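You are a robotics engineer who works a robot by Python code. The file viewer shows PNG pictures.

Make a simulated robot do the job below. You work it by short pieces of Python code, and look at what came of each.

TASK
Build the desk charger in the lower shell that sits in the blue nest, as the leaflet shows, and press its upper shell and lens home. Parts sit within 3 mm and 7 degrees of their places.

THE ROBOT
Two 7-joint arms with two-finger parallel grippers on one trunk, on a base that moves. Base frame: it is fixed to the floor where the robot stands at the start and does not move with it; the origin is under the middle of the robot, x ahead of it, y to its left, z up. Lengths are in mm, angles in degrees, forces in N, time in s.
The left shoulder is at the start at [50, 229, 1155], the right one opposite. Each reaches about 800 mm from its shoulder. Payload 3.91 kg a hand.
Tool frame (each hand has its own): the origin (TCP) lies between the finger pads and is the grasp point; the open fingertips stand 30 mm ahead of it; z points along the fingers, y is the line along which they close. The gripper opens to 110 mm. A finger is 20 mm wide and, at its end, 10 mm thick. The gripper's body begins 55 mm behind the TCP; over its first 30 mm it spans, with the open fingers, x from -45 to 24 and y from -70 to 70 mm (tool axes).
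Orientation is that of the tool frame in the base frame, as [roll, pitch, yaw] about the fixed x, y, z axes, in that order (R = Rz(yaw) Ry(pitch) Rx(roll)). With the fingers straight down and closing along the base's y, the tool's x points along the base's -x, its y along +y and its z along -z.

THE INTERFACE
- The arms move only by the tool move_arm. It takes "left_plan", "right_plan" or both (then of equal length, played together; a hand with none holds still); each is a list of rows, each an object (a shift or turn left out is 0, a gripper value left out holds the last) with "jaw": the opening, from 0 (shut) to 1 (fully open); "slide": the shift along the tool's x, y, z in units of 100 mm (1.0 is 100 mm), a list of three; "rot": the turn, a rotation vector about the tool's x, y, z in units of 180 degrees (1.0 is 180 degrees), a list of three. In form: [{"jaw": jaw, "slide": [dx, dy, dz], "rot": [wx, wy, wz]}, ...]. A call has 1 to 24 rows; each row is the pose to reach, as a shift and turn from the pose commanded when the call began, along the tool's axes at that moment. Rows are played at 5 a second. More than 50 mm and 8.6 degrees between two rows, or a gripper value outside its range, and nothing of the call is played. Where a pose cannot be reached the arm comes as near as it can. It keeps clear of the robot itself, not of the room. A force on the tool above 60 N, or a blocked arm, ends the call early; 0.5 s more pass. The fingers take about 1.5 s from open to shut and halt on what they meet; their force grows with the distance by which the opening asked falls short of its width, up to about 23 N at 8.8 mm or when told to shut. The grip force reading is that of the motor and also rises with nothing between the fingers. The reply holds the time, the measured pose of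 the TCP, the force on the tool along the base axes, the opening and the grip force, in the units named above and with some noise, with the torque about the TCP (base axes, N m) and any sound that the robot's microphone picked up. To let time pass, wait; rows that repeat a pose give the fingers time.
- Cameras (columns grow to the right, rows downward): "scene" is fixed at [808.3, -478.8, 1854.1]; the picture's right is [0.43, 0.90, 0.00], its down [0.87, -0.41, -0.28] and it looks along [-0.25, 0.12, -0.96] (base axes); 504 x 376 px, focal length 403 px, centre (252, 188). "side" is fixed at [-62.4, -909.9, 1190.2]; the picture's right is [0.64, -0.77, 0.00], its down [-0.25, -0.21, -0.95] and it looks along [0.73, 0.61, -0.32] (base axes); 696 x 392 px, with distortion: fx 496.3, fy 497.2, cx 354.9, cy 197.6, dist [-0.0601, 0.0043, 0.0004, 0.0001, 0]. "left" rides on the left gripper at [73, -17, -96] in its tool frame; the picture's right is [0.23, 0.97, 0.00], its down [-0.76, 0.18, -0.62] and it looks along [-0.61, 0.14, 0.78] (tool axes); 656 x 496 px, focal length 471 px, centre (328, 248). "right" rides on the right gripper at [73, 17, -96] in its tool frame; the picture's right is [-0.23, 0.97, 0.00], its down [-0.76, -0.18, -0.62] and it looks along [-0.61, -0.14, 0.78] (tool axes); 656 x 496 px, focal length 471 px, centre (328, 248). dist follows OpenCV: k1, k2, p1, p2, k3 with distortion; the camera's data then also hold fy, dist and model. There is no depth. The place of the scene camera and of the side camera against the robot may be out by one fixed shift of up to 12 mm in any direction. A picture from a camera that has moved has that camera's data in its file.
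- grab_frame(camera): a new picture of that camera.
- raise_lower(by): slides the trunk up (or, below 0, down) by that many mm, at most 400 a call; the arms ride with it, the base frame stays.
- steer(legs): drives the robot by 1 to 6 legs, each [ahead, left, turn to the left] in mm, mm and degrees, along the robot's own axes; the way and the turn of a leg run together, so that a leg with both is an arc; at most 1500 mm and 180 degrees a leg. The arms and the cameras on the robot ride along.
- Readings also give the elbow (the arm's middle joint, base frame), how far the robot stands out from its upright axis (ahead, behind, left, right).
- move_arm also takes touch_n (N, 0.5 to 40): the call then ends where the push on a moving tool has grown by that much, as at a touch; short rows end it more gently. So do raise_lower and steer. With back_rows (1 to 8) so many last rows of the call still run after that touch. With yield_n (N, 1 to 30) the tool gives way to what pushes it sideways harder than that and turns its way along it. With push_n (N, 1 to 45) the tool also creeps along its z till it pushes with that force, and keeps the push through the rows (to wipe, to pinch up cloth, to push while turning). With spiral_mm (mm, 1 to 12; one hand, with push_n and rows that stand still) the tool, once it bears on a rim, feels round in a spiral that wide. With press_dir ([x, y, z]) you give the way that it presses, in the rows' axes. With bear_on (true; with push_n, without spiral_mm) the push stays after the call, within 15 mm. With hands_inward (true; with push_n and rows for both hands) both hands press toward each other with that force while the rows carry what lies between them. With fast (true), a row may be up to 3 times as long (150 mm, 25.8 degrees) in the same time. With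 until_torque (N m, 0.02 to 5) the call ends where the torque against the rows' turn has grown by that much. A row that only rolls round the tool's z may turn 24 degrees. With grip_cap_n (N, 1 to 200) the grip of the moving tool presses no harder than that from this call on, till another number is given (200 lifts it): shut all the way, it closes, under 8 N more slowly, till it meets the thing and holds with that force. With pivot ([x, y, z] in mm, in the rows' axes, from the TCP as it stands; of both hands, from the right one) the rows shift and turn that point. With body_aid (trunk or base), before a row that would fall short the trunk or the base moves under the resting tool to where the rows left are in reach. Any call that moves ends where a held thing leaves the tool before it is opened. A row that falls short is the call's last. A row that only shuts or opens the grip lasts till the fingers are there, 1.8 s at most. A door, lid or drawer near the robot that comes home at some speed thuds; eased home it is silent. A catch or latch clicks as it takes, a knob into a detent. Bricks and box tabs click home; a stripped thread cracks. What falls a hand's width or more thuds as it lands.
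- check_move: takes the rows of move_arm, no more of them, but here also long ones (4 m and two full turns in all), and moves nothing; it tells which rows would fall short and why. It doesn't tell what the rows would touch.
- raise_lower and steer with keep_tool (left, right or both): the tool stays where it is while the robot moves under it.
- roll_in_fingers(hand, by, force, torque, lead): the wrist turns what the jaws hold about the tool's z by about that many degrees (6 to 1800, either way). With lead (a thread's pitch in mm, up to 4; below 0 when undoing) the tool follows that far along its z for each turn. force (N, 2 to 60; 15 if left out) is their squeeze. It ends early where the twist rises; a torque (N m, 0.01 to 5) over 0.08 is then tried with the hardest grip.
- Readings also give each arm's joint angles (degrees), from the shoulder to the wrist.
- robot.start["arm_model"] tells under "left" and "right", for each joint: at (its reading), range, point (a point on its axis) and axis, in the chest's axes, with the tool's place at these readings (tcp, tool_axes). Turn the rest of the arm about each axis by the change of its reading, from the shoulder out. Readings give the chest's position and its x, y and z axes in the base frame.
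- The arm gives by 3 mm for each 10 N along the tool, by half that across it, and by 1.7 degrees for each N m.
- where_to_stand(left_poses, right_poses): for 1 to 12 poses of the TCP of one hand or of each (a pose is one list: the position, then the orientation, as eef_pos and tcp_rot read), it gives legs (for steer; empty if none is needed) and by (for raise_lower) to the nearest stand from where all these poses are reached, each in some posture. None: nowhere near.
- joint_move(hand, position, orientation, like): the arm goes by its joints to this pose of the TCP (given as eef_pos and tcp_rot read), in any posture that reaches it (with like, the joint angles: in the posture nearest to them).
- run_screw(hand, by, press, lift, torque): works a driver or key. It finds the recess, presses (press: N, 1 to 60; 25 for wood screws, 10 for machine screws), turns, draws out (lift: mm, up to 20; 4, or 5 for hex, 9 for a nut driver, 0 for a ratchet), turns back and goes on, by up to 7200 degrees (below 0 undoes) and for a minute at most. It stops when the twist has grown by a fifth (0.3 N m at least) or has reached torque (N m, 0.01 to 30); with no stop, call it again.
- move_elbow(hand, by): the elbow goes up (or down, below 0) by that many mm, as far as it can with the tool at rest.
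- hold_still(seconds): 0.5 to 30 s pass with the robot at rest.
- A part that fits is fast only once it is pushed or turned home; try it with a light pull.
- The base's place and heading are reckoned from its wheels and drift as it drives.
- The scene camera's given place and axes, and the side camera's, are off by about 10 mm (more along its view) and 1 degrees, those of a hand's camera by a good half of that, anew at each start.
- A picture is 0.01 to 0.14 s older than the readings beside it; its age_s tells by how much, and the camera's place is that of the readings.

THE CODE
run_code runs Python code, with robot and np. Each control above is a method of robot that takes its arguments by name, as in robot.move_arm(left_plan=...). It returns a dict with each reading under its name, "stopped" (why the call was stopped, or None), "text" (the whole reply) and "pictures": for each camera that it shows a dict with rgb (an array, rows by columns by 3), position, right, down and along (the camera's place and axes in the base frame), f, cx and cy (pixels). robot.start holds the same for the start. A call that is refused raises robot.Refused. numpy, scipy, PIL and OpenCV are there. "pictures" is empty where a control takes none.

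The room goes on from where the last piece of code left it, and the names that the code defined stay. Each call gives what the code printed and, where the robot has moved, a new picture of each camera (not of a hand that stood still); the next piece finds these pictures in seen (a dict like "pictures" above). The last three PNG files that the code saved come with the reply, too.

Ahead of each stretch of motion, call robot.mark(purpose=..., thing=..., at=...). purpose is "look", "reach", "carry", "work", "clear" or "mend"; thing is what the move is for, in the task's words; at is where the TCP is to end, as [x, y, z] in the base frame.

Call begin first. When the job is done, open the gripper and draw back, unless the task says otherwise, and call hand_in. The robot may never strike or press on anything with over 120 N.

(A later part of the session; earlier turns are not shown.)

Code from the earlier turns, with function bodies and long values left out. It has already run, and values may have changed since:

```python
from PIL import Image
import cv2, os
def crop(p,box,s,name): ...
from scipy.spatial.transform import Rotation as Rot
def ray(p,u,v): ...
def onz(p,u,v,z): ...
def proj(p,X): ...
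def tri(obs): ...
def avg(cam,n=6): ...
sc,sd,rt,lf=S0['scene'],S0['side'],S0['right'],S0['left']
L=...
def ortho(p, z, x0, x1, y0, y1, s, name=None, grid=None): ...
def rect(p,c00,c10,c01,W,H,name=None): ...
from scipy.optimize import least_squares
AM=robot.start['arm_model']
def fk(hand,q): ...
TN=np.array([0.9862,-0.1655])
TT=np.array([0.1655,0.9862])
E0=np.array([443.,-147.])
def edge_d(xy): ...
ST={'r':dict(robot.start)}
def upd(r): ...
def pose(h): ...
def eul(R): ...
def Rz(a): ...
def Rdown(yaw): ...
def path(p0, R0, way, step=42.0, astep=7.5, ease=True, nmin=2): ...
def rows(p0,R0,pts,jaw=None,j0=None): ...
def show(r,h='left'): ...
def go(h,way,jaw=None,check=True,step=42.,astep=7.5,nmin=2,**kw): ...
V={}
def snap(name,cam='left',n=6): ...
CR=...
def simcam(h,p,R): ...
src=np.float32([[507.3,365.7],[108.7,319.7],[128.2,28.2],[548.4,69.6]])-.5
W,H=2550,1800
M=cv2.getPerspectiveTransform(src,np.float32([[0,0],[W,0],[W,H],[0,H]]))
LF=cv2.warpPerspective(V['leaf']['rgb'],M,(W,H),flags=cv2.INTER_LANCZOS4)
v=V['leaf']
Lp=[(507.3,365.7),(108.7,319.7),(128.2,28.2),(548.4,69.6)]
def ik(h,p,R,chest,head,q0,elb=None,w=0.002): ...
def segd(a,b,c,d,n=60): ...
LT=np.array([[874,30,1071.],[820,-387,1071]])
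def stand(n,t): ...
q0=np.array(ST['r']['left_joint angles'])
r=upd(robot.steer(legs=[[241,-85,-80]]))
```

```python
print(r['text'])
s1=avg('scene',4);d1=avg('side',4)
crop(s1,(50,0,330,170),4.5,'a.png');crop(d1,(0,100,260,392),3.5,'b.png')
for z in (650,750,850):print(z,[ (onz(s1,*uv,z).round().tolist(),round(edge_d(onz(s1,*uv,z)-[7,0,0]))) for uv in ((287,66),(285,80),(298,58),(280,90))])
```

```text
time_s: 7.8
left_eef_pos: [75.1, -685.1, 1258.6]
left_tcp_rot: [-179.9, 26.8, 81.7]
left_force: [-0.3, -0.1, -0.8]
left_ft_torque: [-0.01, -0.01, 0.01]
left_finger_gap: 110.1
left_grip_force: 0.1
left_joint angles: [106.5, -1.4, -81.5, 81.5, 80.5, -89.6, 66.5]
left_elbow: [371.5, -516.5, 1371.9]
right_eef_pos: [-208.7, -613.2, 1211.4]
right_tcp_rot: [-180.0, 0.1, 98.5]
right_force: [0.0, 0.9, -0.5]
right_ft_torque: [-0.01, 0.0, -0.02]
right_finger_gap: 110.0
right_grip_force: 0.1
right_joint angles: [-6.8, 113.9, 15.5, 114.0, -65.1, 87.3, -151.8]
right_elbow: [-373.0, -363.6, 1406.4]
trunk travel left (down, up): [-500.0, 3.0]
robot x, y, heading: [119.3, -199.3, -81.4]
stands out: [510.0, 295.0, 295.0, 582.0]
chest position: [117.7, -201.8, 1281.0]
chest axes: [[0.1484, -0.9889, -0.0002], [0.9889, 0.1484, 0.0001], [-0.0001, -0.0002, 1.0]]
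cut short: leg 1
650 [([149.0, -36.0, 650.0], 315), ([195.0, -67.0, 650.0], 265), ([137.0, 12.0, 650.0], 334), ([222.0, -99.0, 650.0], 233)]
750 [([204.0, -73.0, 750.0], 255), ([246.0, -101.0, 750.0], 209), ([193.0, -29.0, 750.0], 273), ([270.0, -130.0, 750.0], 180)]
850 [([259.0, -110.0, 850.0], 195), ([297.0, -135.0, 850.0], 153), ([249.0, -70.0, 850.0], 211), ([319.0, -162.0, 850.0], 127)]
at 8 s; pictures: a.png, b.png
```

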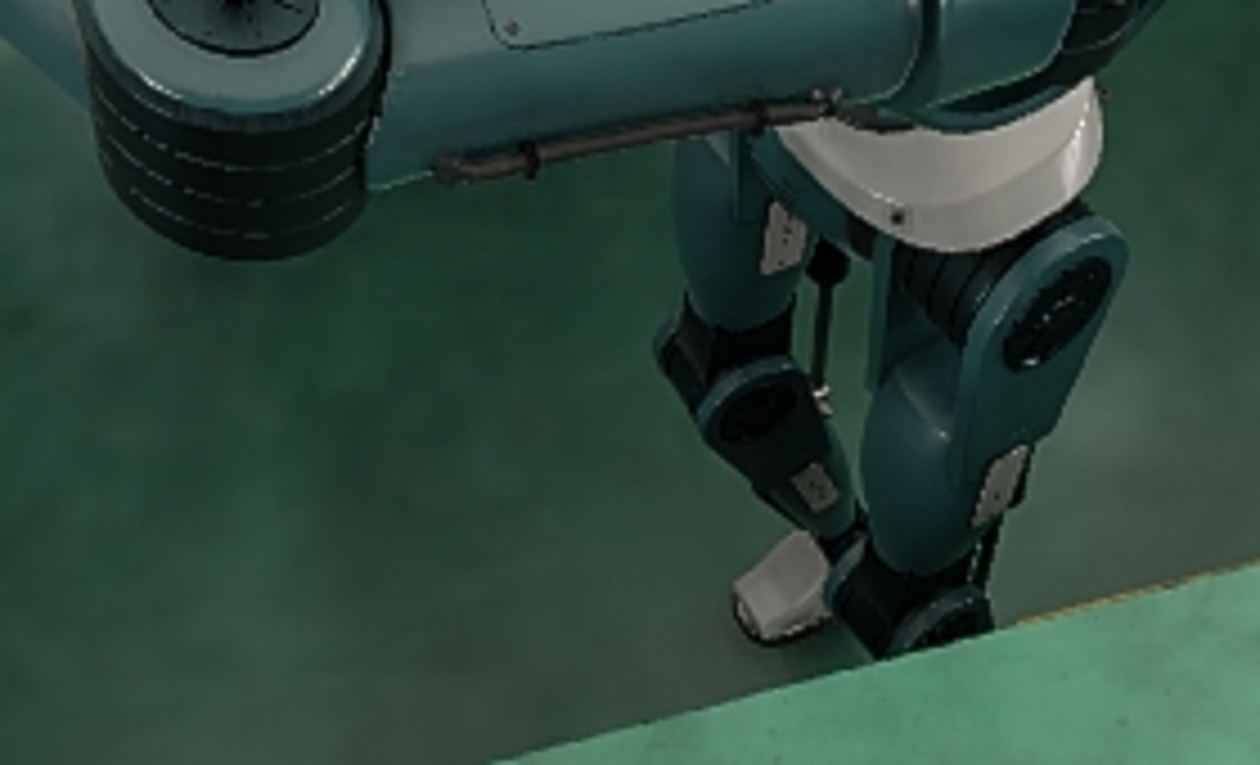

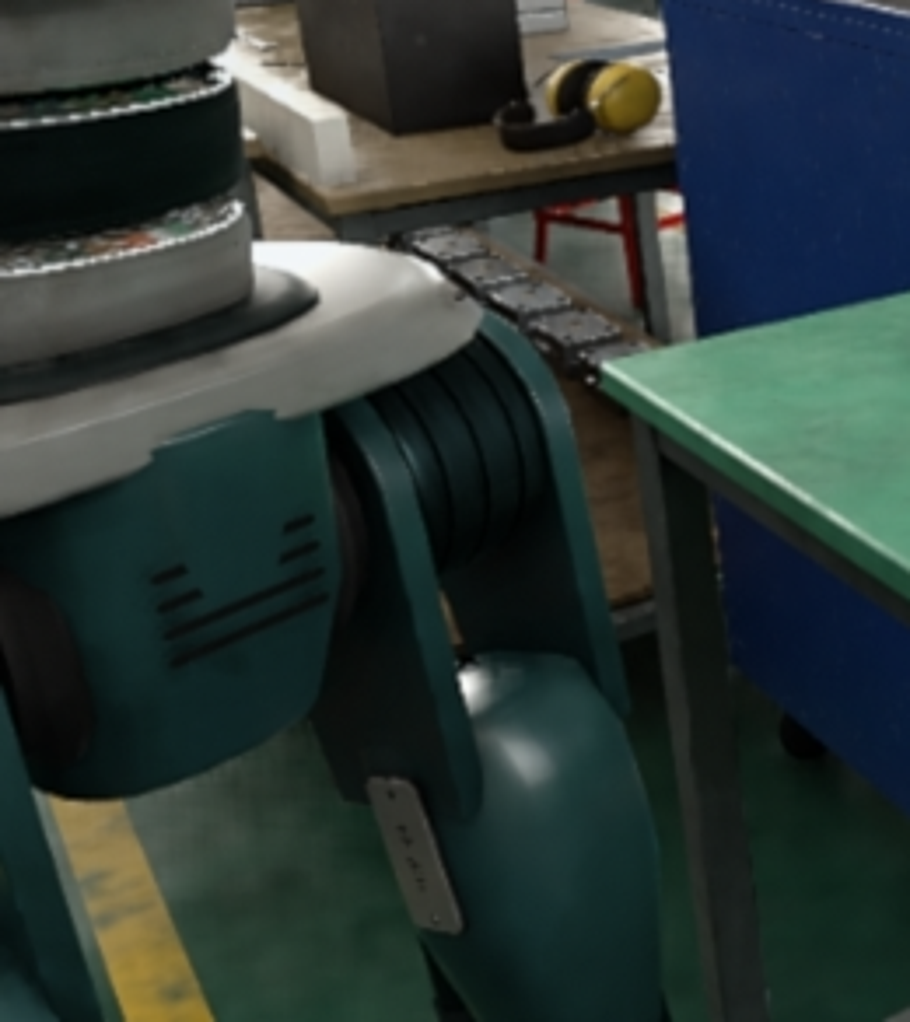

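```python
ch=np.array(ST['r']['chest position']);Rc=np.array(ST['r']['chest axes'])
def loc(X): return Rc@(X-ch)
X,e=tri([(s1,50+900/4.5,217/4.5),(d1,460/3.5,100+295/3.5)]);print(X,e,loc(X),edge_d(X))
# outer plate front edge: intersect the side rays with planes of constant lateral offset, compare with scene
for s in (160,180,200):
    out=[]
    for uv in ((560,395),(600,560),(628,712),(665,850)):
        o,d=ray(d1,uv[0]/3.5,100+uv[1]/3.5);t=(s-Rc[1]@(o-ch))/(Rc[1]@d);X=o+t*d
        out.append((loc(X).round().tolist(),round(X[2]),((proj(s1,X)[0]-[50,0])*4.5).round().tolist(),round(edge_d(X))))
    print(s,out)
```

```text
[ 249.1  -221.51  981.06] [3.54, 3.54] [  39.06  126.98 -299.95] 178.89615084531712
160 [([56.0, 160.0, -353.0], 928, [907.0, 334.0], 142), ([69.0, 160.0, -429.0], 852, [890.0, 412.0], 138), ([74.0, 160.0, -504.0], 777, [885.0, 474.0], 137), ([87.0, 160.0, -574.0], 707, [870.0, 531.0], 133)]
180 [([28.0, 180.0, -365.0], 916, [965.0, 347.0], 132), ([41.0, 180.0, -444.0], 837, [944.0, 426.0], 128), ([47.0, 180.0, -523.0], 758, [935.0, 489.0], 126), ([60.0, 180.0, -596.0], 685, [918.0, 548.0], 122)]
200 [([0.0, 200.0, -377.0], 904, [1023.0, 360.0], 121), ([14.0, 200.0, -459.0], 822, [997.0, 440.0], 117), ([20.0, 200.0, -542.0], 739, [985.0, 504.0], 116), ([34.0, 200.0, -618.0], 663, [964.0, 563.0], 111)]
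at 8 s; pictures: none, as the robot has not moved
```

```python
r=upd(robot.steer(legs=[[28.5,87.4,0]]));show(r)
print(r['robot x, y, heading'],edge_d(r['robot x, y, heading']))
go('left',[(np.array([500,-590,990.]),Rdown(-55))],check='only')
```

```text
t 12.3 stop stopped in leg 1: the robot was blocked (the scanner: something stands in the base's way); the commanded pose is now the measured one pos [142.2, -697.0, 1259.1] rot [-179.9, 26.8, 81.7] F [0.0, -0.7, 0.6] T [-0.02, 0.0, 0.0] gap 110.1 grip 0.1 q [106.5, -1.4, -81.5, 81.5, 80.5, -89.6, 66.5] elb [436.7, -528.5, 1368.4] chest [186.4, -212.6, 1279.2]
  >> stops so far: 1
  >> stopped in leg 1: the robot was blocked (the scanner: something stands in the base's way); the commanded pose is now the measured one
[182.6, -209.5, -81.6] 246.46272999999997
13 every row is in reach
at 12 s; pictures: scene, right, left, side
```

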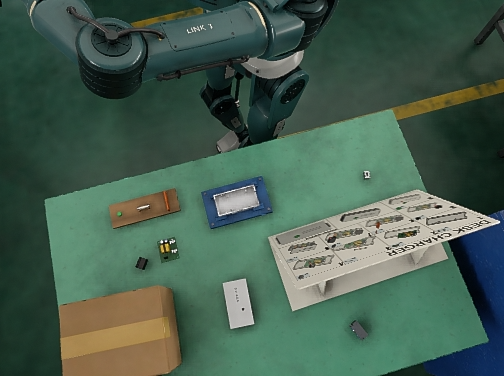

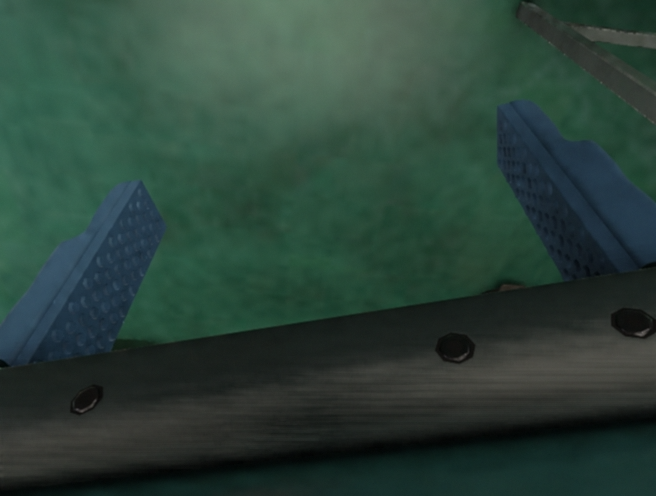

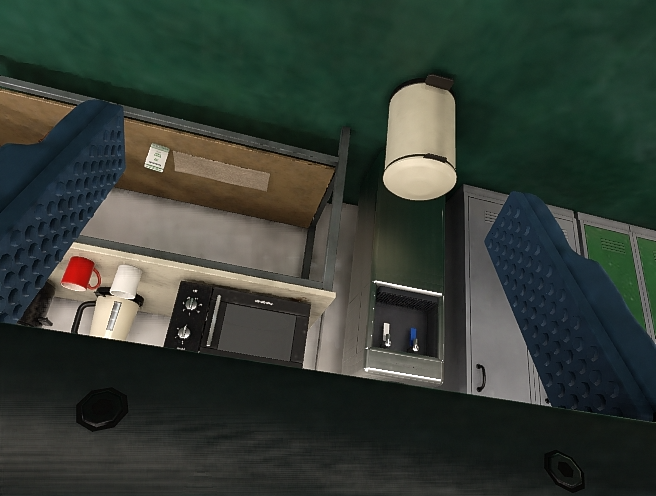

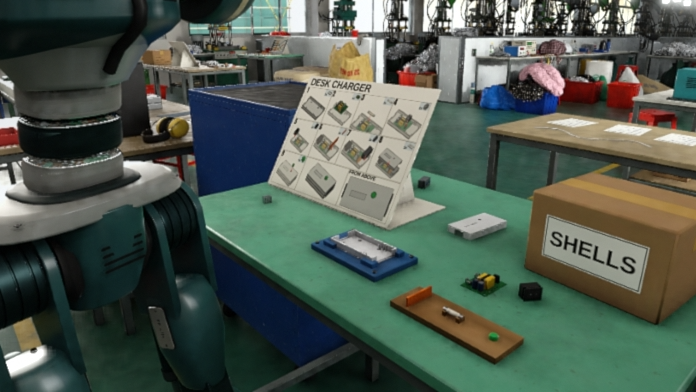

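```python
robot.mark(purpose='reach',thing='circuit board',at=[586.,-617.,850.])
r=go('left',[(np.array([505,-575,975.]),Rdown(-55))])
v=snap('w1')
crop(v,(0,0,656,400),2,'a.png')
```

```text
t 15.3 stop None pos [505.6, -573.3, 973.2] rot [-180.0, 0.1, 124.8] F [0.0, -0.1, -0.6] T [-0.01, 0.0, 0.03] gap 110.1 grip 0.1 q [76.9, 60.0, -95.6, 112.7, 77.0, -77.0, 80.8] elb [700.1, -355.1, 1235.5] chest [186.8, -213.4, 1276.6]
  >> left joints allow a turn about the tool's z of: [250.0, -90.0]
  >> stops so far: 1
at 15 s; pictures: scene, left, side, a.png
```

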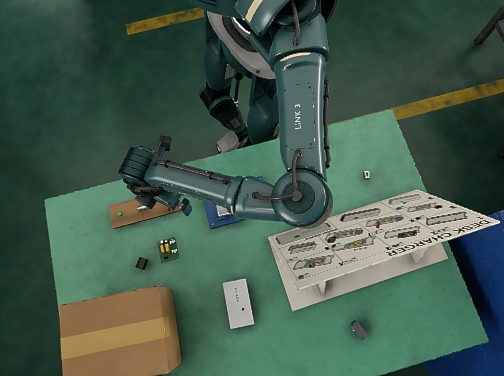

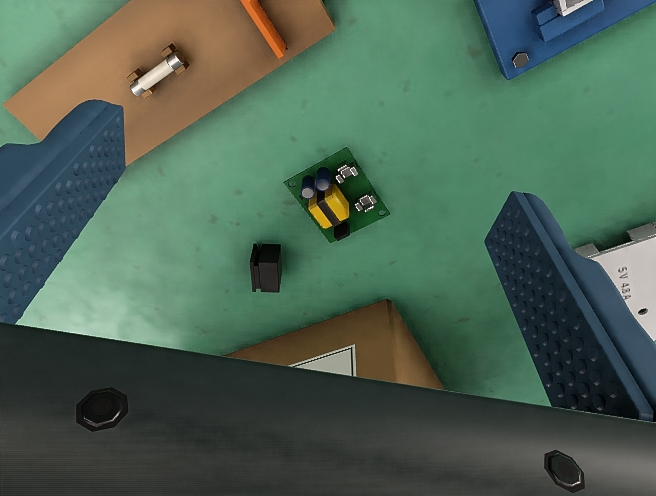

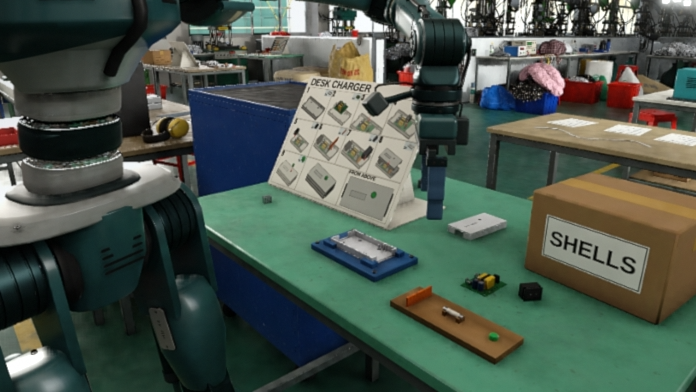

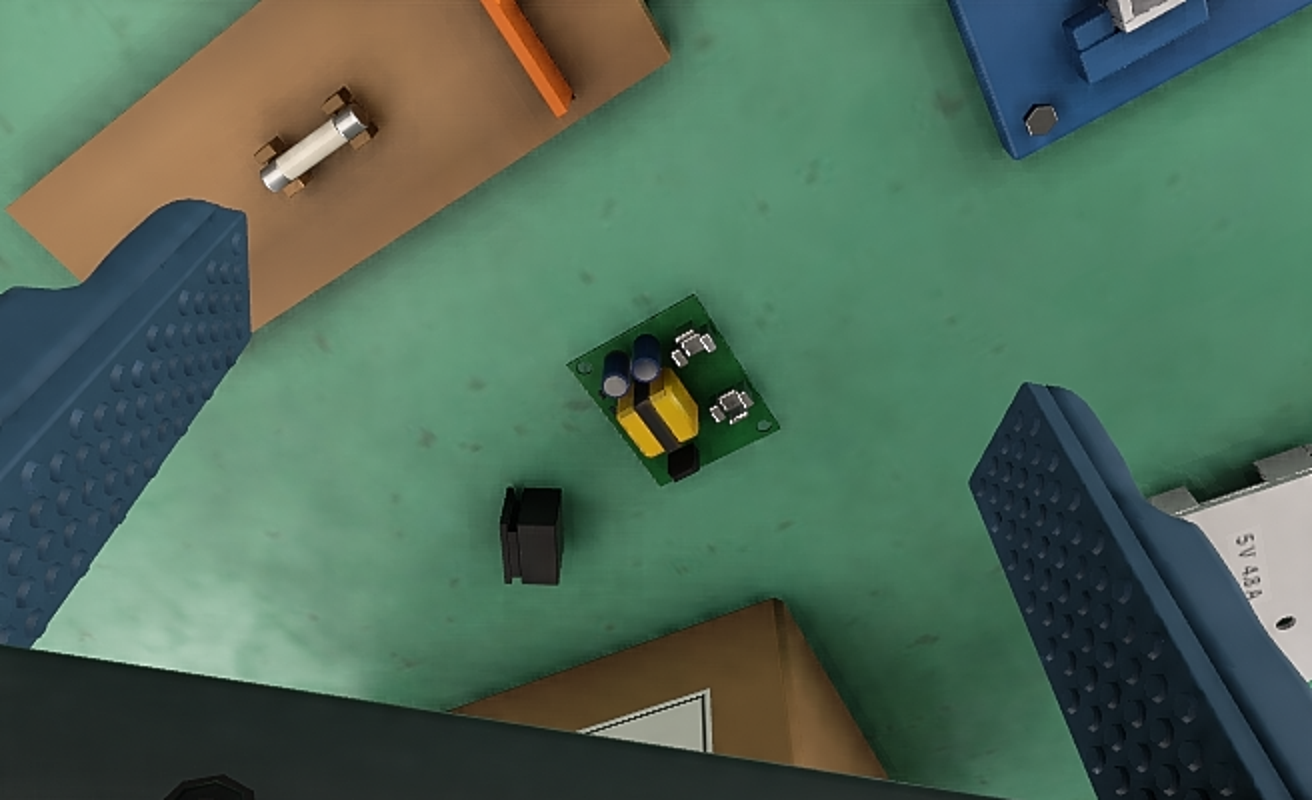

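```python
g=robot.grab_frame(camera='left');print(g['text']);print(list(g.keys()))
def cropg(p,box,s,name,grid=10,pts=None,gamma=1.0):
    rgb=p['rgb']
    if gamma!=1: rgb=(255*(rgb/255.)**gamma).astype(np.uint8)
    im=np.array(Image.fromarray(rgb).crop(box).resize((int((box[2]-box[0])*s),int((box[3]-box[1])*s)),Image.BICUBIC))
    for u in range(int(np.ceil(box[0]/grid)*grid),box[2],grid):
        x=int((u-box[0])*s);cv2.line(im,(x,0),(x,8),(255,255,0),1);cv2.putText(im,str(u),(x+2,20),0,.4,(255,255,0),1)
    for w in range(int(np.ceil(box[1]/grid)*grid),box[3],grid):
        y=int((w-box[1])*s);cv2.line(im,(0,y),(8,y),(255,255,0),1);cv2.putText(im,str(w),(10,y+4),0,.4,(255,255,0),1)
    if pts is not None:
        for q in pts:
            q=np.atleast_2d(q);xy=((q-box[:2])*s-.5)
            if len(q)==1: cv2.drawMarker(im,tuple(int(round(a)) for a in xy[0]),(255,0,0),cv2.MARKER_CROSS,9,1)
            else: cv2.polylines(im,[(xy*16).round().astype(np.int32)],False,(255,0,0),1,cv2.LINE_AA,4)
    Image.fromarray(im).save(name)
cropg(v,(275,140,395,250),10,'a.png',gamma=.7)
cropg(v,(235,230,300,300),12,'b.png',gamma=.5)
for uv in ((283.5,182),(347.5,147),(390,214),(332,242.5)):print(onz(v,*uv,810))
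```

```text
taken
['stopped', 'text', 'taken', 'pictures']
[ 544.69 -646.75  810.  ]
[ 553.42 -601.    810.  ]
[ 609.18 -611.65  810.  ]
[ 601.29 -656.22  810.  ]
at 15 s; pictures: a.png, b.png
```

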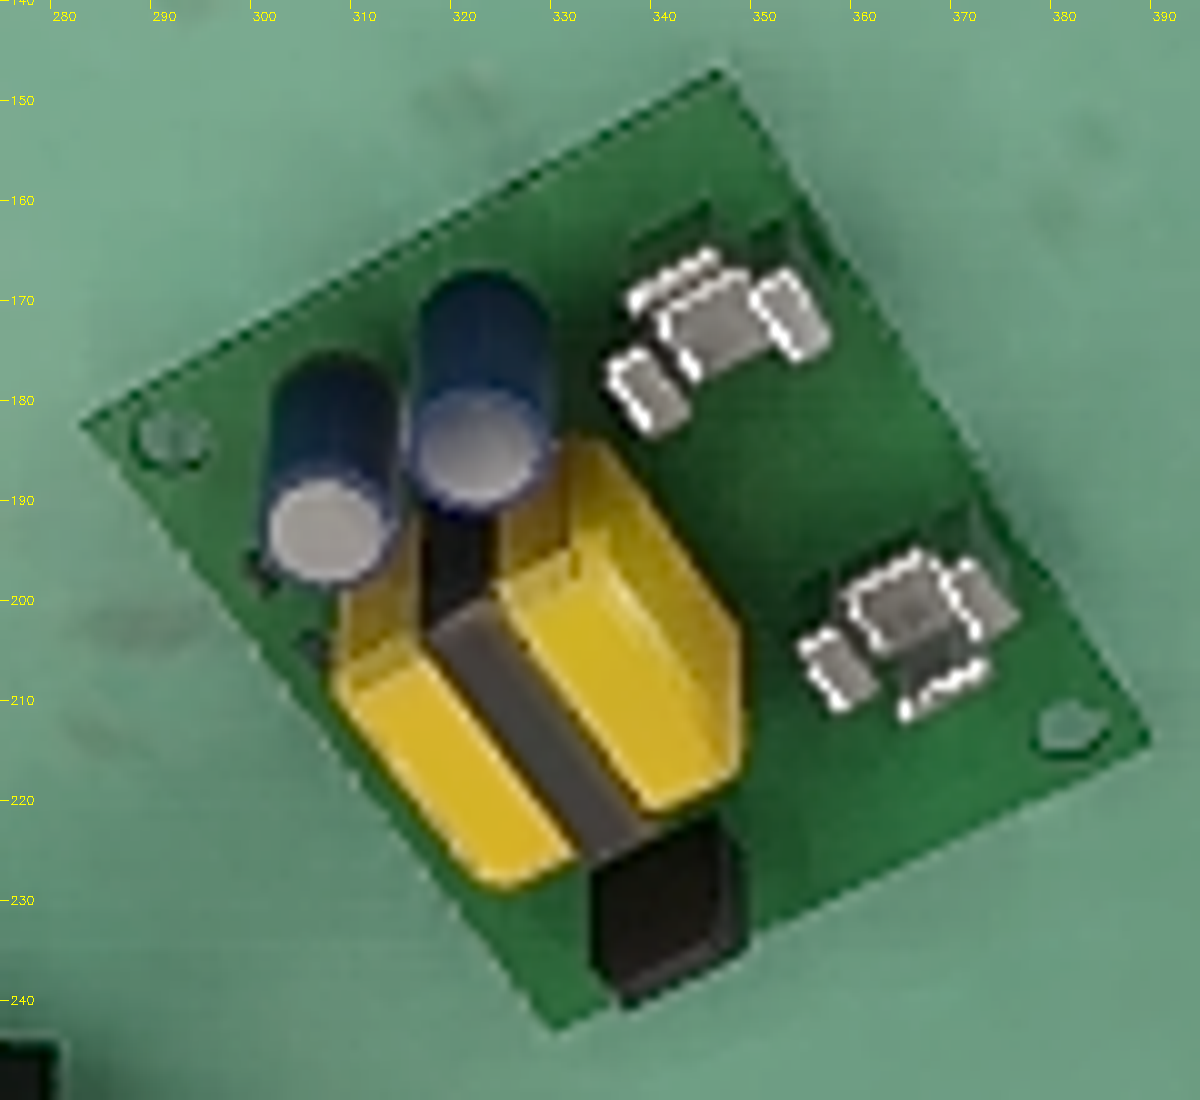

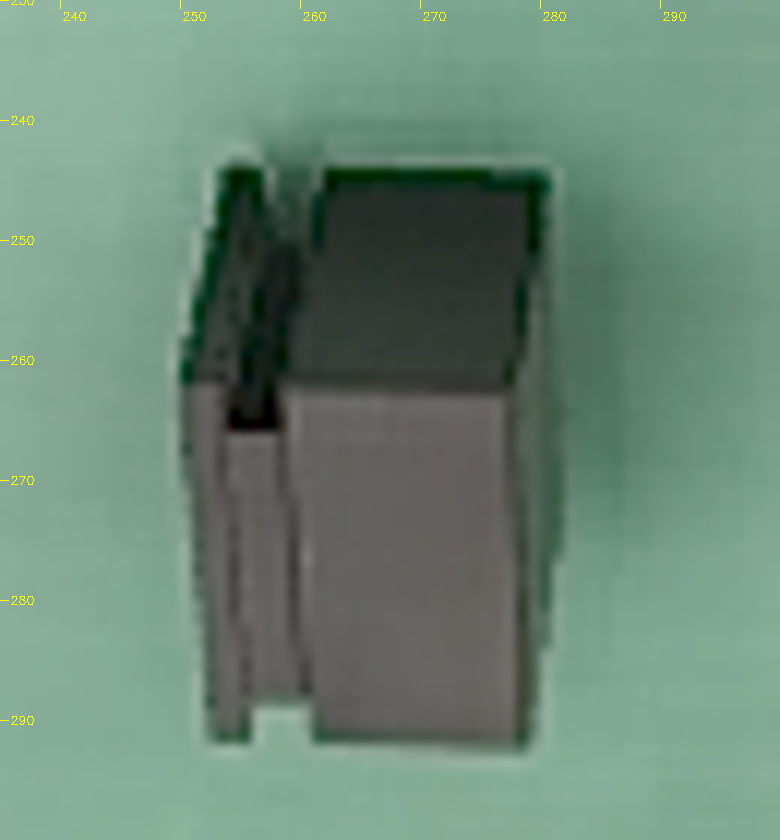

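```python
r=go('left',[(np.array([562,-632,905.]),Rdown(-10.2))],jaw=70)
v=snap('w2')
cropg(v,(180,60,460,300),4.5,'a.png',grid=20,gamma=.8)
```

```text
t 17.3 stop None pos [561.9, -632.0, 906.4] rot [-179.9, -0.1, 170.1] F [0.0, 0.0, 0.8] T [-0.01, 0.01, 0.03] gap 69.9 grip 0.0 q [69.4, 53.6, -93.9, 88.9, 77.5, -69.4, 109.7] elb [682.5, -377.6, 1204.7] chest [186.0, -213.0, 1278.3]
  >> left joints allow a turn about the tool's z of: [280.0, -60.0]
  >> stops so far: 1
at 17 s; pictures: scene, left, side, a.png
```

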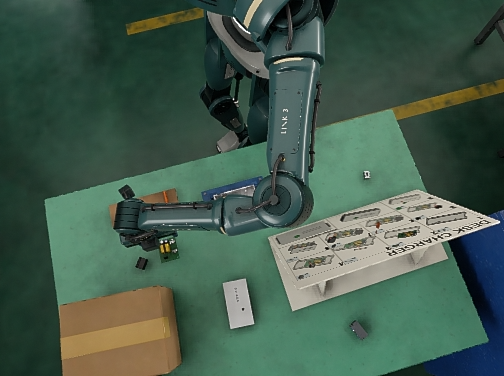

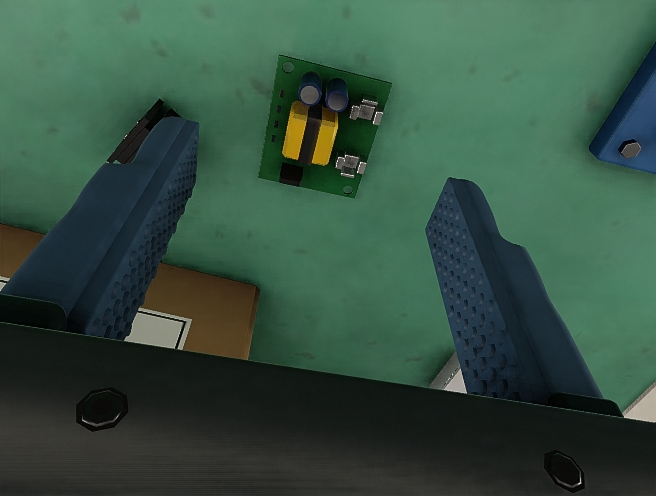

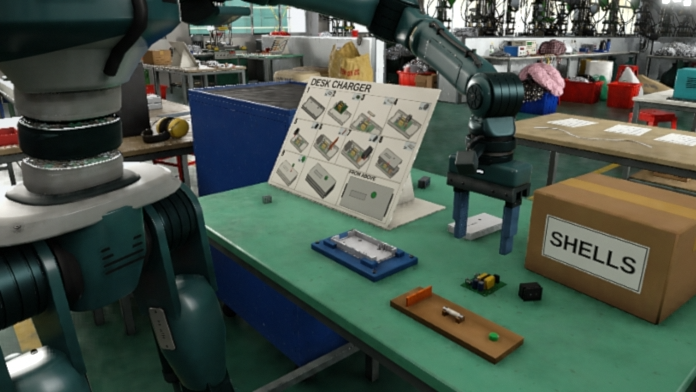

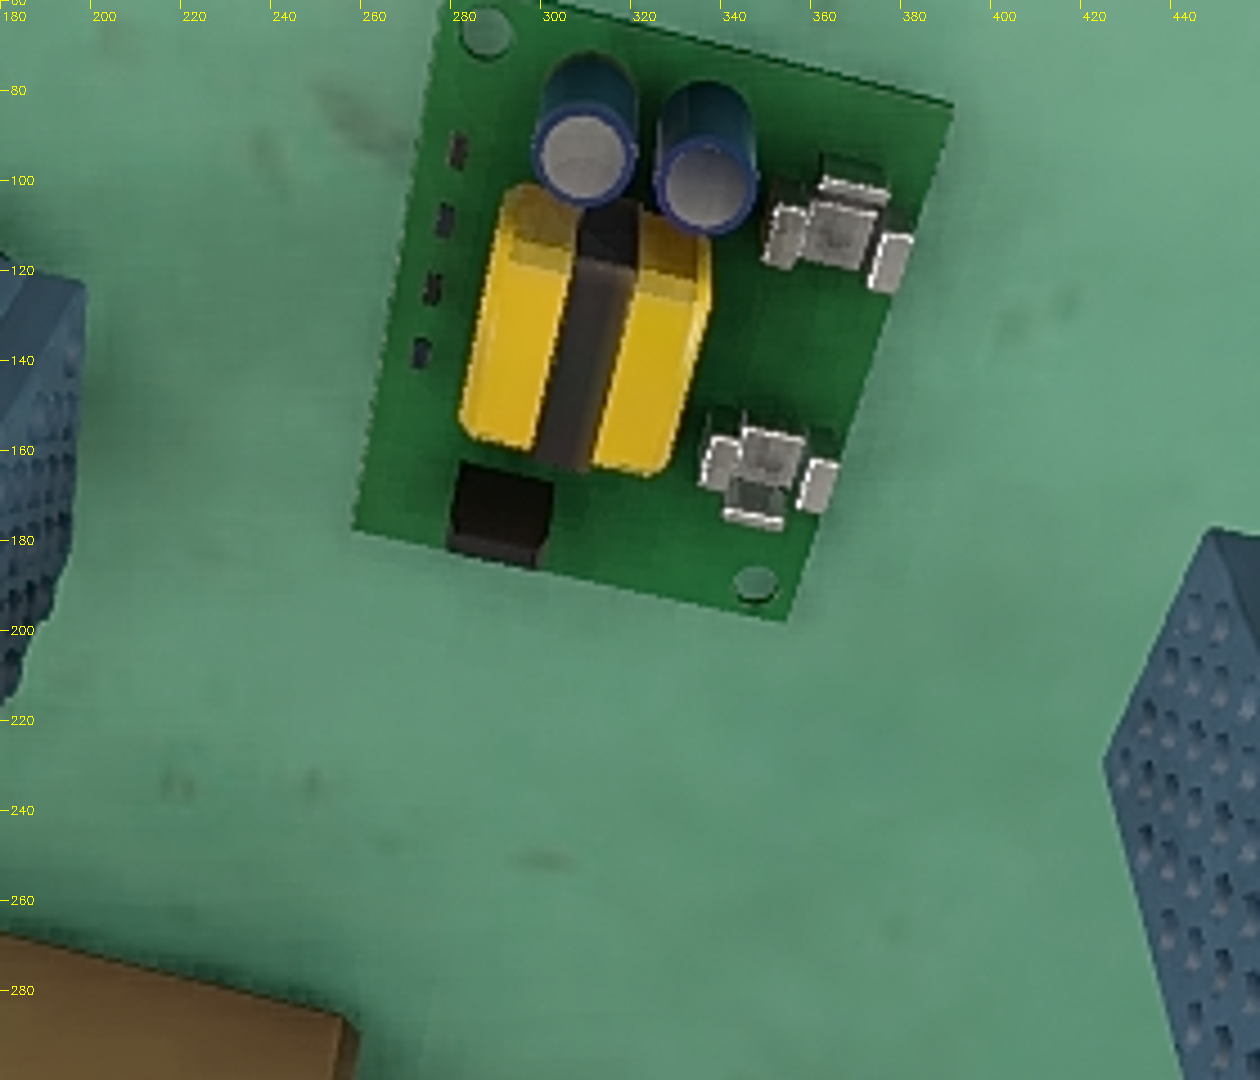

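```python
def tile(items,name,cols=2):
    ims=[]
    for it in items:
        p,box,s=it[:3];kw=it[3] if len(it)>3 else {}
        cropg(p,box,s,'/tmp/t.png',**kw);ims.append(Image.open('/tmp/t.png').copy())
    w=max(i.width for i in ims);h=max(i.height for i in ims)
    out=Image.new('RGB',(w*cols,h*((len(ims)+cols-1)//cols)))
    for k,i in enumerate(ims): out.paste(i,((k%cols)*w,(k//cols)*h))
    out.save(name)
def toolpts(p,X):
    pp,R=p['tcp'];return pp+np.atleast_2d(X)@R.T
def fing(p,gap=None):
    g=(p['gap'] if gap is None else gap)/2
    return [proj(p,toolpts(p,[[10,s*g,0],[10,s*g,30],[-10,s*g,30],[-10,s*g,0]])) for s in (-1,1)]
w1,w2=V['w1'],V['w2']
tile([(w1,(70,90,150,180),7,dict(pts=fing(w1),gamma=.7)),(w1,(470,180,550,270),7,dict(pts=fing(w1),gamma=.7)),(w2,(145,110,225,200),7,dict(pts=fing(w2),gamma=.7)),(w2,(415,165,495,255),7,dict(pts=fing(w2),gamma=.7))],'a.png')
cropg(w2,(250,45,400,205),8,'b.png',gamma=.7)
print(w2['position'],w2['tcp'][1].T@(w2['position']-w2['tcp'][0]),w1['tcp'][1].T@(w1['position']-w1['tcp'][0]))
```

```text
[ 488.5 -635.6 1000.8] [ 71.85 -16.33 -94.25] [ 72.56 -16.68 -95.73]
at 17 s; pictures: t.png, a.png, b.png
```

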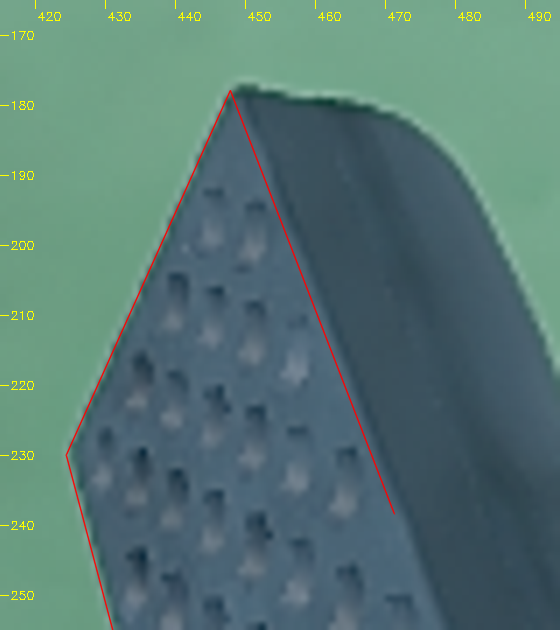

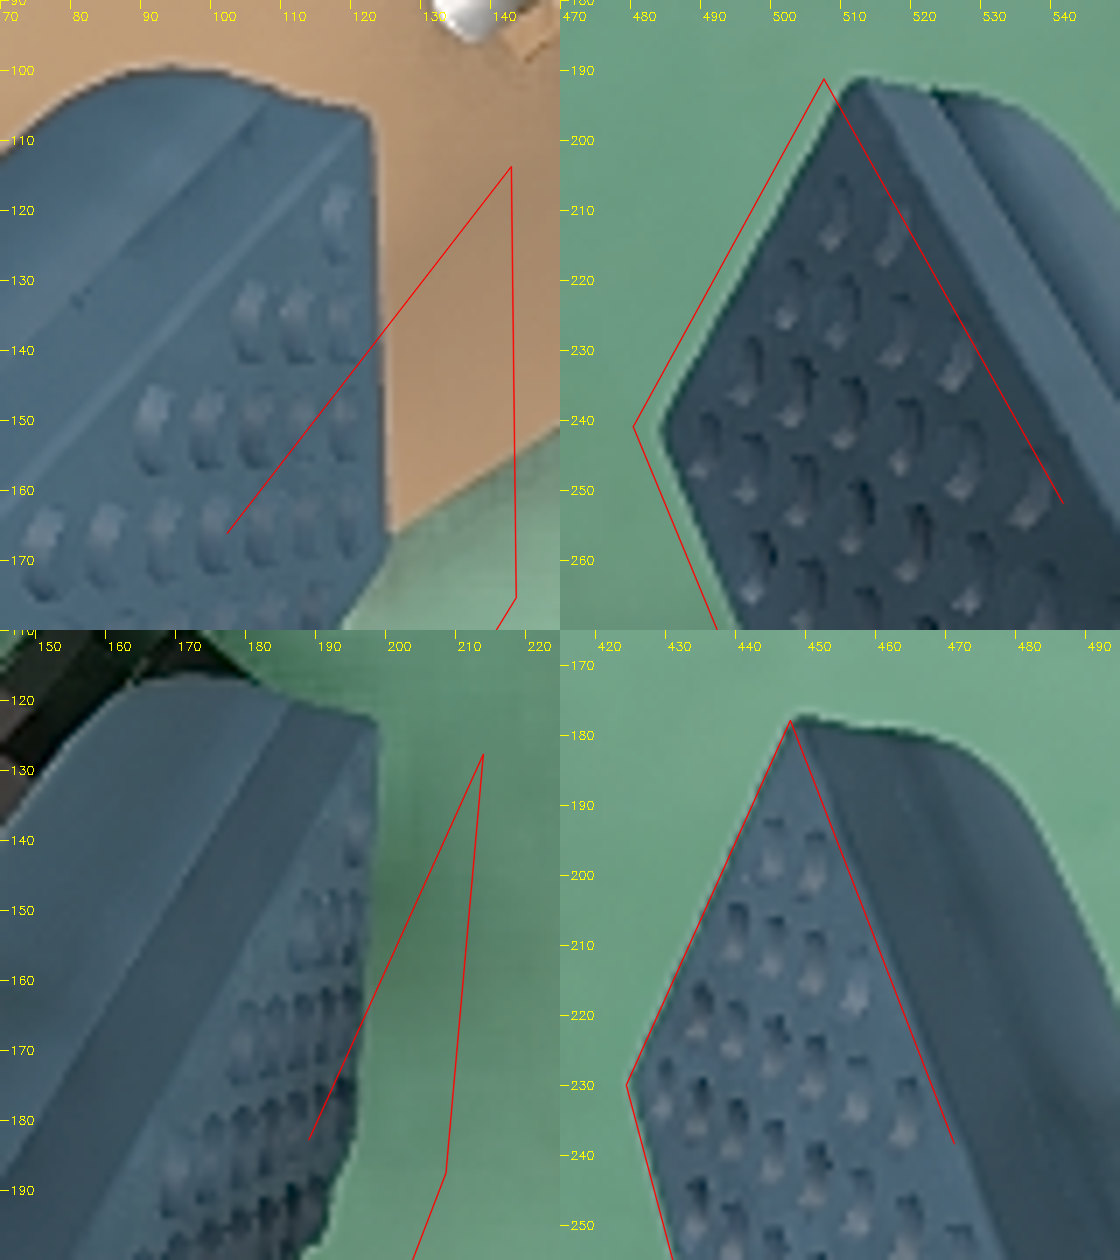

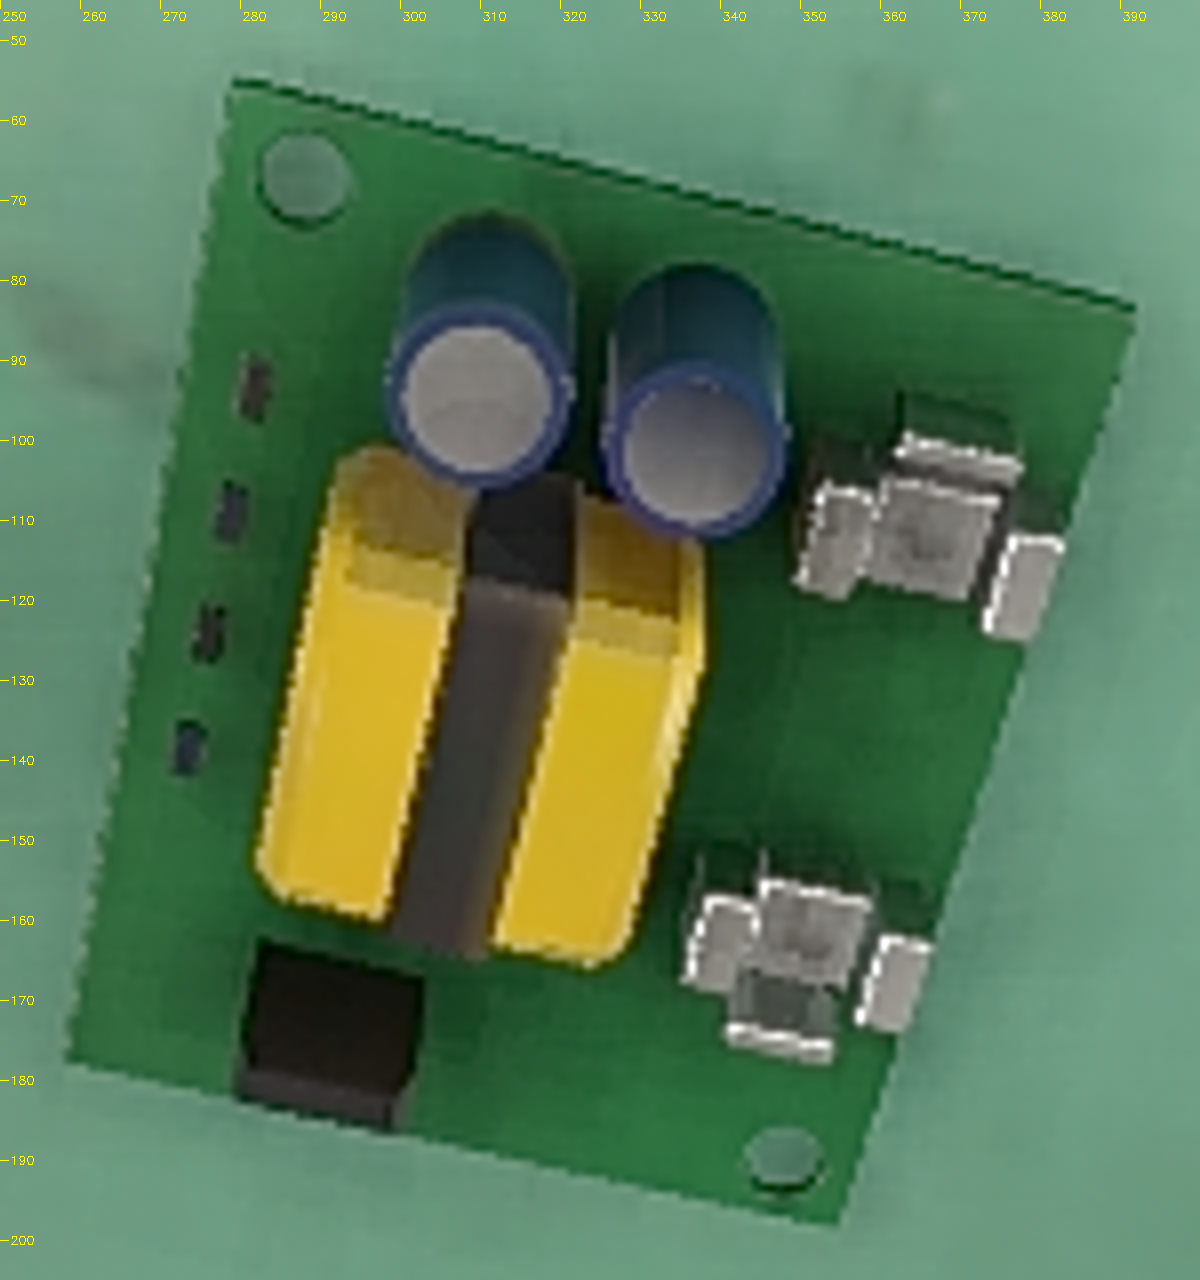

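```python
print(r['pictures'].keys())
pp,R=pose('left')
for q in ([r['pictures']['left']] if 'left' in r['pictures'] else [])+[robot.grab_frame(camera='left')['pictures']['left'] for i in range(6)]:
    M=np.c_[q['right'],q['down'],q['along']]
    print(q['position'],R.T@(q['position']-pp),Rot.from_matrix(R.T@M@CR['left'].T).as_rotvec(degrees=True),q['age_s'])
```

```text
dict_keys([])
[ 488.5 -635.6 1000.8] [ 71.85 -16.33 -94.25] [ 0.15 -0.06 -0.1 ] 0.031
[ 488.5 -635.6 1000.8] [ 71.85 -16.33 -94.25] [ 0.15 -0.06 -0.1 ] 0.031
[ 488.5 -635.6 1000.8] [ 71.85 -16.33 -94.25] [ 0.15 -0.06 -0.1 ] 0.031
[ 488.5 -635.6 1000.8] [ 71.85 -16.33 -94.25] [ 0.15 -0.06 -0.1 ] 0.031
[ 488.5 -635.6 1000.8] [ 71.85 -16.33 -94.25] [ 0.15 -0.06 -0.1 ] 0.031
[ 488.5 -635.6 1000.8] [ 71.85 -16.33 -94.25] [ 0.15 -0.06 -0.1 ] 0.031
at 17 s; pictures: none, as the robot has not moved
```

```python
from scipy import ndimage as ndi
def orthn(M):
    u,s,vt=np.linalg.svd(M);return u@vt
for h in CR: CR[h]=orthn(CR[h])
CP={'left':np.array([73,-17,-95.5]),'right':np.array([73,17,-95.5])}
CAL={'left':np.zeros(7),'right':np.zeros(7)}   # dpos(3, tool), drot(3, deg, camera axes), df
def ptcp(p):
    if 'raw' not in p: p['raw']={k:np.array(p[k],float) for k in('position','right','down','along')}
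    w=p['raw'];h=p['cam'];M=orthn(np.c_[w['right'],w['down'],w['along']]);R=M@CR[h].T
    return w['position']-R@CP[h],R
def camof(h,pp,R,c=None):
    c=CAL[h] if c is None else c
    M=R@CR[h]@Rot.from_rotvec(c[3:6],degrees=True).as_matrix()
    return dict(position=pp+R@(CP[h]+c[:3]),right=M[:,0],down=M[:,1],along=M[:,2],f=471.3+c[6],cx=328.,cy=248.)
def fix(p):
    p['tcp']=ptcp(p);p.update(camof(p['cam'],*p['tcp']));return p
def snap(name,cam='left',n=6):
    p=avg(cam,n);p['gap']=ST['r'].get(cam+'_finger_gap');p['cam']=cam;V[name]=p
    if cam in('left','right'):
        fix(p);print(name,'tcp',p['tcp'][0],eul(p['tcp'][1]))
    return p
def refix():
    for p in V.values():
        if p['cam'] in('left','right'): fix(p)
refix()
def tmask(p):
    a=cv2.GaussianBlur(p['rgb'].astype(np.float32),(0,0),1);r_,g_,b_=a[...,0],a[...,1],a[...,2]
    return ((g_>r_*1.18)&(g_<r_*2.0)&(g_>b_*1.12)&(g_<b_*1.55)&(g_>95)).astype(np.uint8)
def speck(pa,pb,z,box,s=2.5,srch=5,win=7,thr=.8):
    x0,x1,y0,y1=box;out=[];I=[];Mk=[]
    for p in(pa,pb):
        im=ortho(p,z,x0,x1,y0,y1,s).astype(np.float32);q=dict(p);q['rgb']=np.repeat(tmask(p)[...,None]*255,3,2)
        m=ortho(q,z,x0,x1,y0,y1,s)[...,0]>200
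        m=ndi.binary_erosion(m,iterations=int(s*(win+3)))
        g=np.log(im[...,1]+5);I.append(cv2.GaussianBlur(g,(0,0),.7*s)-cv2.GaussianBlur(g,(0,0),3*s));Mk.append(m)
    A,Bm=I;w=int(win*s);sr=int(srch*s)
    pk=(A==ndi.minimum_filter(A,int(8*s)))&(A<-.012)&Mk[0]&Mk[1]
    for i,j in zip(*np.nonzero(pk)):
        if min(i,j)<w+sr or i>=A.shape[0]-w-sr or j>=A.shape[1]-w-sr: continue
        c=cv2.matchTemplate(Bm[i-w-sr:i+w+sr+1,j-w-sr:j+w+sr+1],A[i-w:i+w+1,j-w:j+w+1],cv2.TM_CCOEFF_NORMED)
        a,b=np.unravel_index(c.argmax(),c.shape)
        if c.max()<thr or min(a,b)==0 or max(a,b)==2*sr: continue
        da=.5*(c[a-1,b]-c[a+1,b])/(c[a-1,b]-2*c[a,b]+c[a+1,b]);db=.5*(c[a,b-1]-c[a,b+1])/(c[a,b-1]-2*c[a,b]+c[a,b+1])
        Xa=[x1-(i+.5)/s,y1-(j+.5)/s,z];Xb=[x1-(i+a-sr+da+.5)/s,y1-(j+b-sr+db+.5)/s,z]
        out.append((proj(pa,Xa)[0],proj(pb,Xb)[0]))
    return out
FO=[('w1',-1,1,123.0,105.6),('w1',-1,-1,125.9,167.9),('w1',1,1,511.4,190.6),('w1',1,-1,484.1,241.1),('w2',-1,1,199.0,122.6),('w2',-1,-1,196.0,181.4),('w2',1,1,448.1,176.9),('w2',1,-1,424.9,230.0)]
PT={'A':{'w1':(283.2,182.6),'w2':(278.9,55.8)},'B':{'w1':(347.3,147.3),'w2':(391.9,83.6)},'C':{'w1':(390.2,214.3),'w2':(354.8,198.0)},'D':{'w1':(330.5,243.2),'w2':(258.2,177.6)},
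 'H1':{'w1':(292.1,184.1),'w2':(288.0,67.2)},'H2':{'w1':(382.0,212.9),'w2':(348.0,190.1)},'c1':{'w1':(307.7,193.0),'w2':(309.6,94.8)},'c2':{'w1':(322.7,184.9),'w2':(337.1,101.6)}}
SP={}
ZT=808.
SP[('w1','w2')]=speck(V['w1'],V['w2'],ZT,(480,760,-800,-440),srch=8);print(len(SP[('w1','w2')]))
def BA(verbose=True,ztouch=None,ps=.25,rs=.04):
    global ZT
    names=sorted({n for k in SP for n in k}|{n for d in PT.values() for n in d})
    def cams(x):
        return {n:camof('left',V[n]['tcp'][0]+x[11+6*i:14+6*i],Rot.from_rotvec(x[14+6*i:17+6*i],degrees=True).as_matrix()@V[n]['tcp'][1],x[:7]) for i,n in enumerate(names)}
    def parts(x):
        C=cams(x);zt=x[7];e={};c0=camof('left',np.zeros(3),np.eye(3),x[:7])
        e['fing']=np.concatenate([(proj(c0,[sx*x[8],sy*(V[n]['gap']/2+x[9]),x[10]])[0]-(u,v))/.7 for n,sy,sx,u,v in FO])
        l=[]
        for (a,b),ms in SP.items():
            if not ms: continue
            m=np.array(ms);ca=C[a]
            d=((m[:,0,0:1]-328)/ca['f'])*ca['right']+((m[:,0,1:2]-248)/ca['f'])*ca['down']+ca['along']
            X=ca['position']+d*((zt-ca['position'][2])/d[:,2:3]);l.append(((proj(C[b],X)-m[:,1])/.5).ravel())
        e['speck']=np.concatenate(l)
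        l=[]
        for k,d in PT.items():
            X,_=tri([(C[n],*uv) for n,uv in d.items()]);l+=[(proj(C[n],X)[0]-uv)/.5 for n,uv in d.items()]
        e['pts']=np.concatenate(l)
        e['prior']=np.r_[x[:3]/5,x[3:6]/.8,x[6]/1.,(x[8]-10)/.4,x[9]/.3,(x[10]-30)/.5,(x[11:].reshape(-1,6)/[ps,ps,ps,rs,rs,rs]).ravel()]
        if ztouch is not None: e['prior']=np.r_[e['prior'],(zt-ztouch)/.3]
        return e
    x0=np.r_[CAL['left'],ZT,10,0,30,np.zeros(6*len(names))]
    s=least_squares(lambda x:np.concatenate(list(parts(x).values())),x0,loss='soft_l1',f_scale=2)
    sd_=np.sqrt(np.diag(np.linalg.inv(s.jac.T@s.jac)))
    CAL['left']=s.x[:7];ZT=s.x[7];refix()
    if verbose:
        print('cal',s.x[:11]);print('sd ',sd_[:11]);print({k:round(float(np.sqrt(np.mean(v**2))),2) for k,v in parts(s.x).items()})
        for i,n in enumerate(names): print(n,s.x[11+6*i:17+6*i])
    return s
s=BA()
for k,d in PT.items(): print(k,tri([(V[n],*uv) for n,uv in d.items()]))
```

```text
29
cal [ -4.56   3.66   4.8    0.29  -0.15  -0.47   0.49 798.59   9.56   0.69  29.96]
sd  [0.47 0.3  0.86 0.09 0.11 0.08 0.94 0.99 0.1  0.27 0.5 ]
{'fing': 0.79, 'speck': 1.12, 'pts': 0.28, 'prior': 0.68}
w1 [ 0.02  0.06 -0.08  0.01 -0.    0.01]
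w2 [-0.02 -0.06  0.08 -0.01 -0.01 -0.01]
A (array([ 550.77, -651.1 ,  800.08]), [0.22, 0.22])
B (array([ 559.09, -604.34,  799.87]), [0.01, 0.01])
C (array([ 615.2 , -614.31,  800.61]), [0.09, 0.09])
D (array([ 607.36, -660.96,  800.09]), [0.05, 0.05])
H1 (array([ 554.99, -647.36,  800.6 ]), [0.06, 0.06])
H2 (array([ 611.15, -617.96,  800.07]), [0.05, 0.05])
c1 (array([ 560.34, -637.78,  815.23]), [0.05, 0.05])
c2 (array([ 562.19, -626.94,  815.41]), [0.1, 0.1])
at 17 s; pictures: none, as the robot has not moved
```

```python
def T3(d): return tri([(V[n],*uv) for n,uv in d.items()])
def frame(o,yaw): return (np.array(o,float),Rz(yaw))
def inF(F,X): return (np.array(X)-F[0])@F[1]
def outF(F,X): return F[0]+np.array(X)@F[1].T
FP=frame(np.mean([T3(PT[k])[0] for k in 'ABCD'],0),-9.9)
G={'strip nl':((318.0,203.0),(307.8,118.1)),'strip nr':((324.3,199.7),(321.3,120.0)),'strip fl':((334.5,226.2),(298.1,162.5)),'strip fr':((340.5,223),(310.9,165.3)),
'trans l':((337.2,241.0),(279,182.5)),'trans r':((350,234.2),(299.8,186.5)),
'clipN in':((339.8,179.2),(354.8,112.5)),'clipN out':((354,171.3),(377.8,118.4)),'clipF in':((358.8,207),(340.3,162.8)),'clipF out':((373.2,200),(361.6,167.9)),
'seatN':((346.2,172.5),(366.3,112.5)),'seatF':((365.5,200.2),(351,161.5)),'stopN':((342.2,168.3),(369.8,101.9)),'stopF':((369.3,208.8),(347.5,175.3))}
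for k,d in PT.items(): print(k,inF(FP,T3(d)[0]))
for k,(a,b) in G.items():
    X,e=T3({'w1':a,'w2':b});print(k,inF(FP,X),e)
def boxl(F,x0,x1,y0,y1,z0,z1):
    c=lambda z:[[x0,y0,z],[x1,y0,z],[x1,y1,z],[x0,y1,z],[x0,y0,z]]
    return [outF(F,c(z0)),outF(F,c(z1))]+[outF(F,[[x,y,z0],[x,y,z1]]) for x in(x0,x1) for y in(y0,y1)]
def pl(p,L): return [proj(p,l) for l in L]
L=boxl(FP,-14.5,8,-15,5,0,14)
tile([(w1,(275,140,395,250),6,dict(pts=pl(w1,L),gamma=.7)),(w2,(250,45,400,205),4.5,dict(pts=pl(w2,L),gamma=.7))],'a.png')
```

```text
A [-28.69 -23.71  -0.08]
B [-28.53  23.79  -0.29]
C [28.46 23.62  0.45]
D [ 28.76 -23.69  -0.07]
H1 [-25.17 -19.3    0.44]
H2 [25.09 19.32 -0.09]
c1 [-21.55  -8.94  15.07]
c2 [-21.59   2.06  15.25]
strip nl [-11.91  -7.63  14.66] [0.01, 0.01]
strip nr [-13.11  -2.29  16.64] [0.13, 0.13]
strip fl [ 7.79 -7.6  16.08] [0.03, 0.03]
strip fr [ 6.47 -2.23 18.27] [0.11, 0.11]
trans l [ 21.49 -13.79  12.37] [0.04, 0.04]
trans r [22.32 -4.26 10.54] [0.08, 0.08]
clipN in [-16.25  10.96   8.44] [0.0, 0.0]
clipN out [-15.9   21.01   7.67] [0.13, 0.13]
clipF in [ 7.51 10.89  8.62] [0.08, 0.08]
clipF out [ 8.44 20.99  7.27] [0.12, 0.12]
seatN [-16.52  15.96   5.52] [0.24, 0.24]
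seatF [ 7.78 15.98  4.45] [0.0, 0.0]
stopN [-21.6   15.84   7.52] [0.07, 0.07]
stopF [13.12 15.71  7.61] [0.13, 0.13]
at 17 s; pictures: t.png, a.png
```

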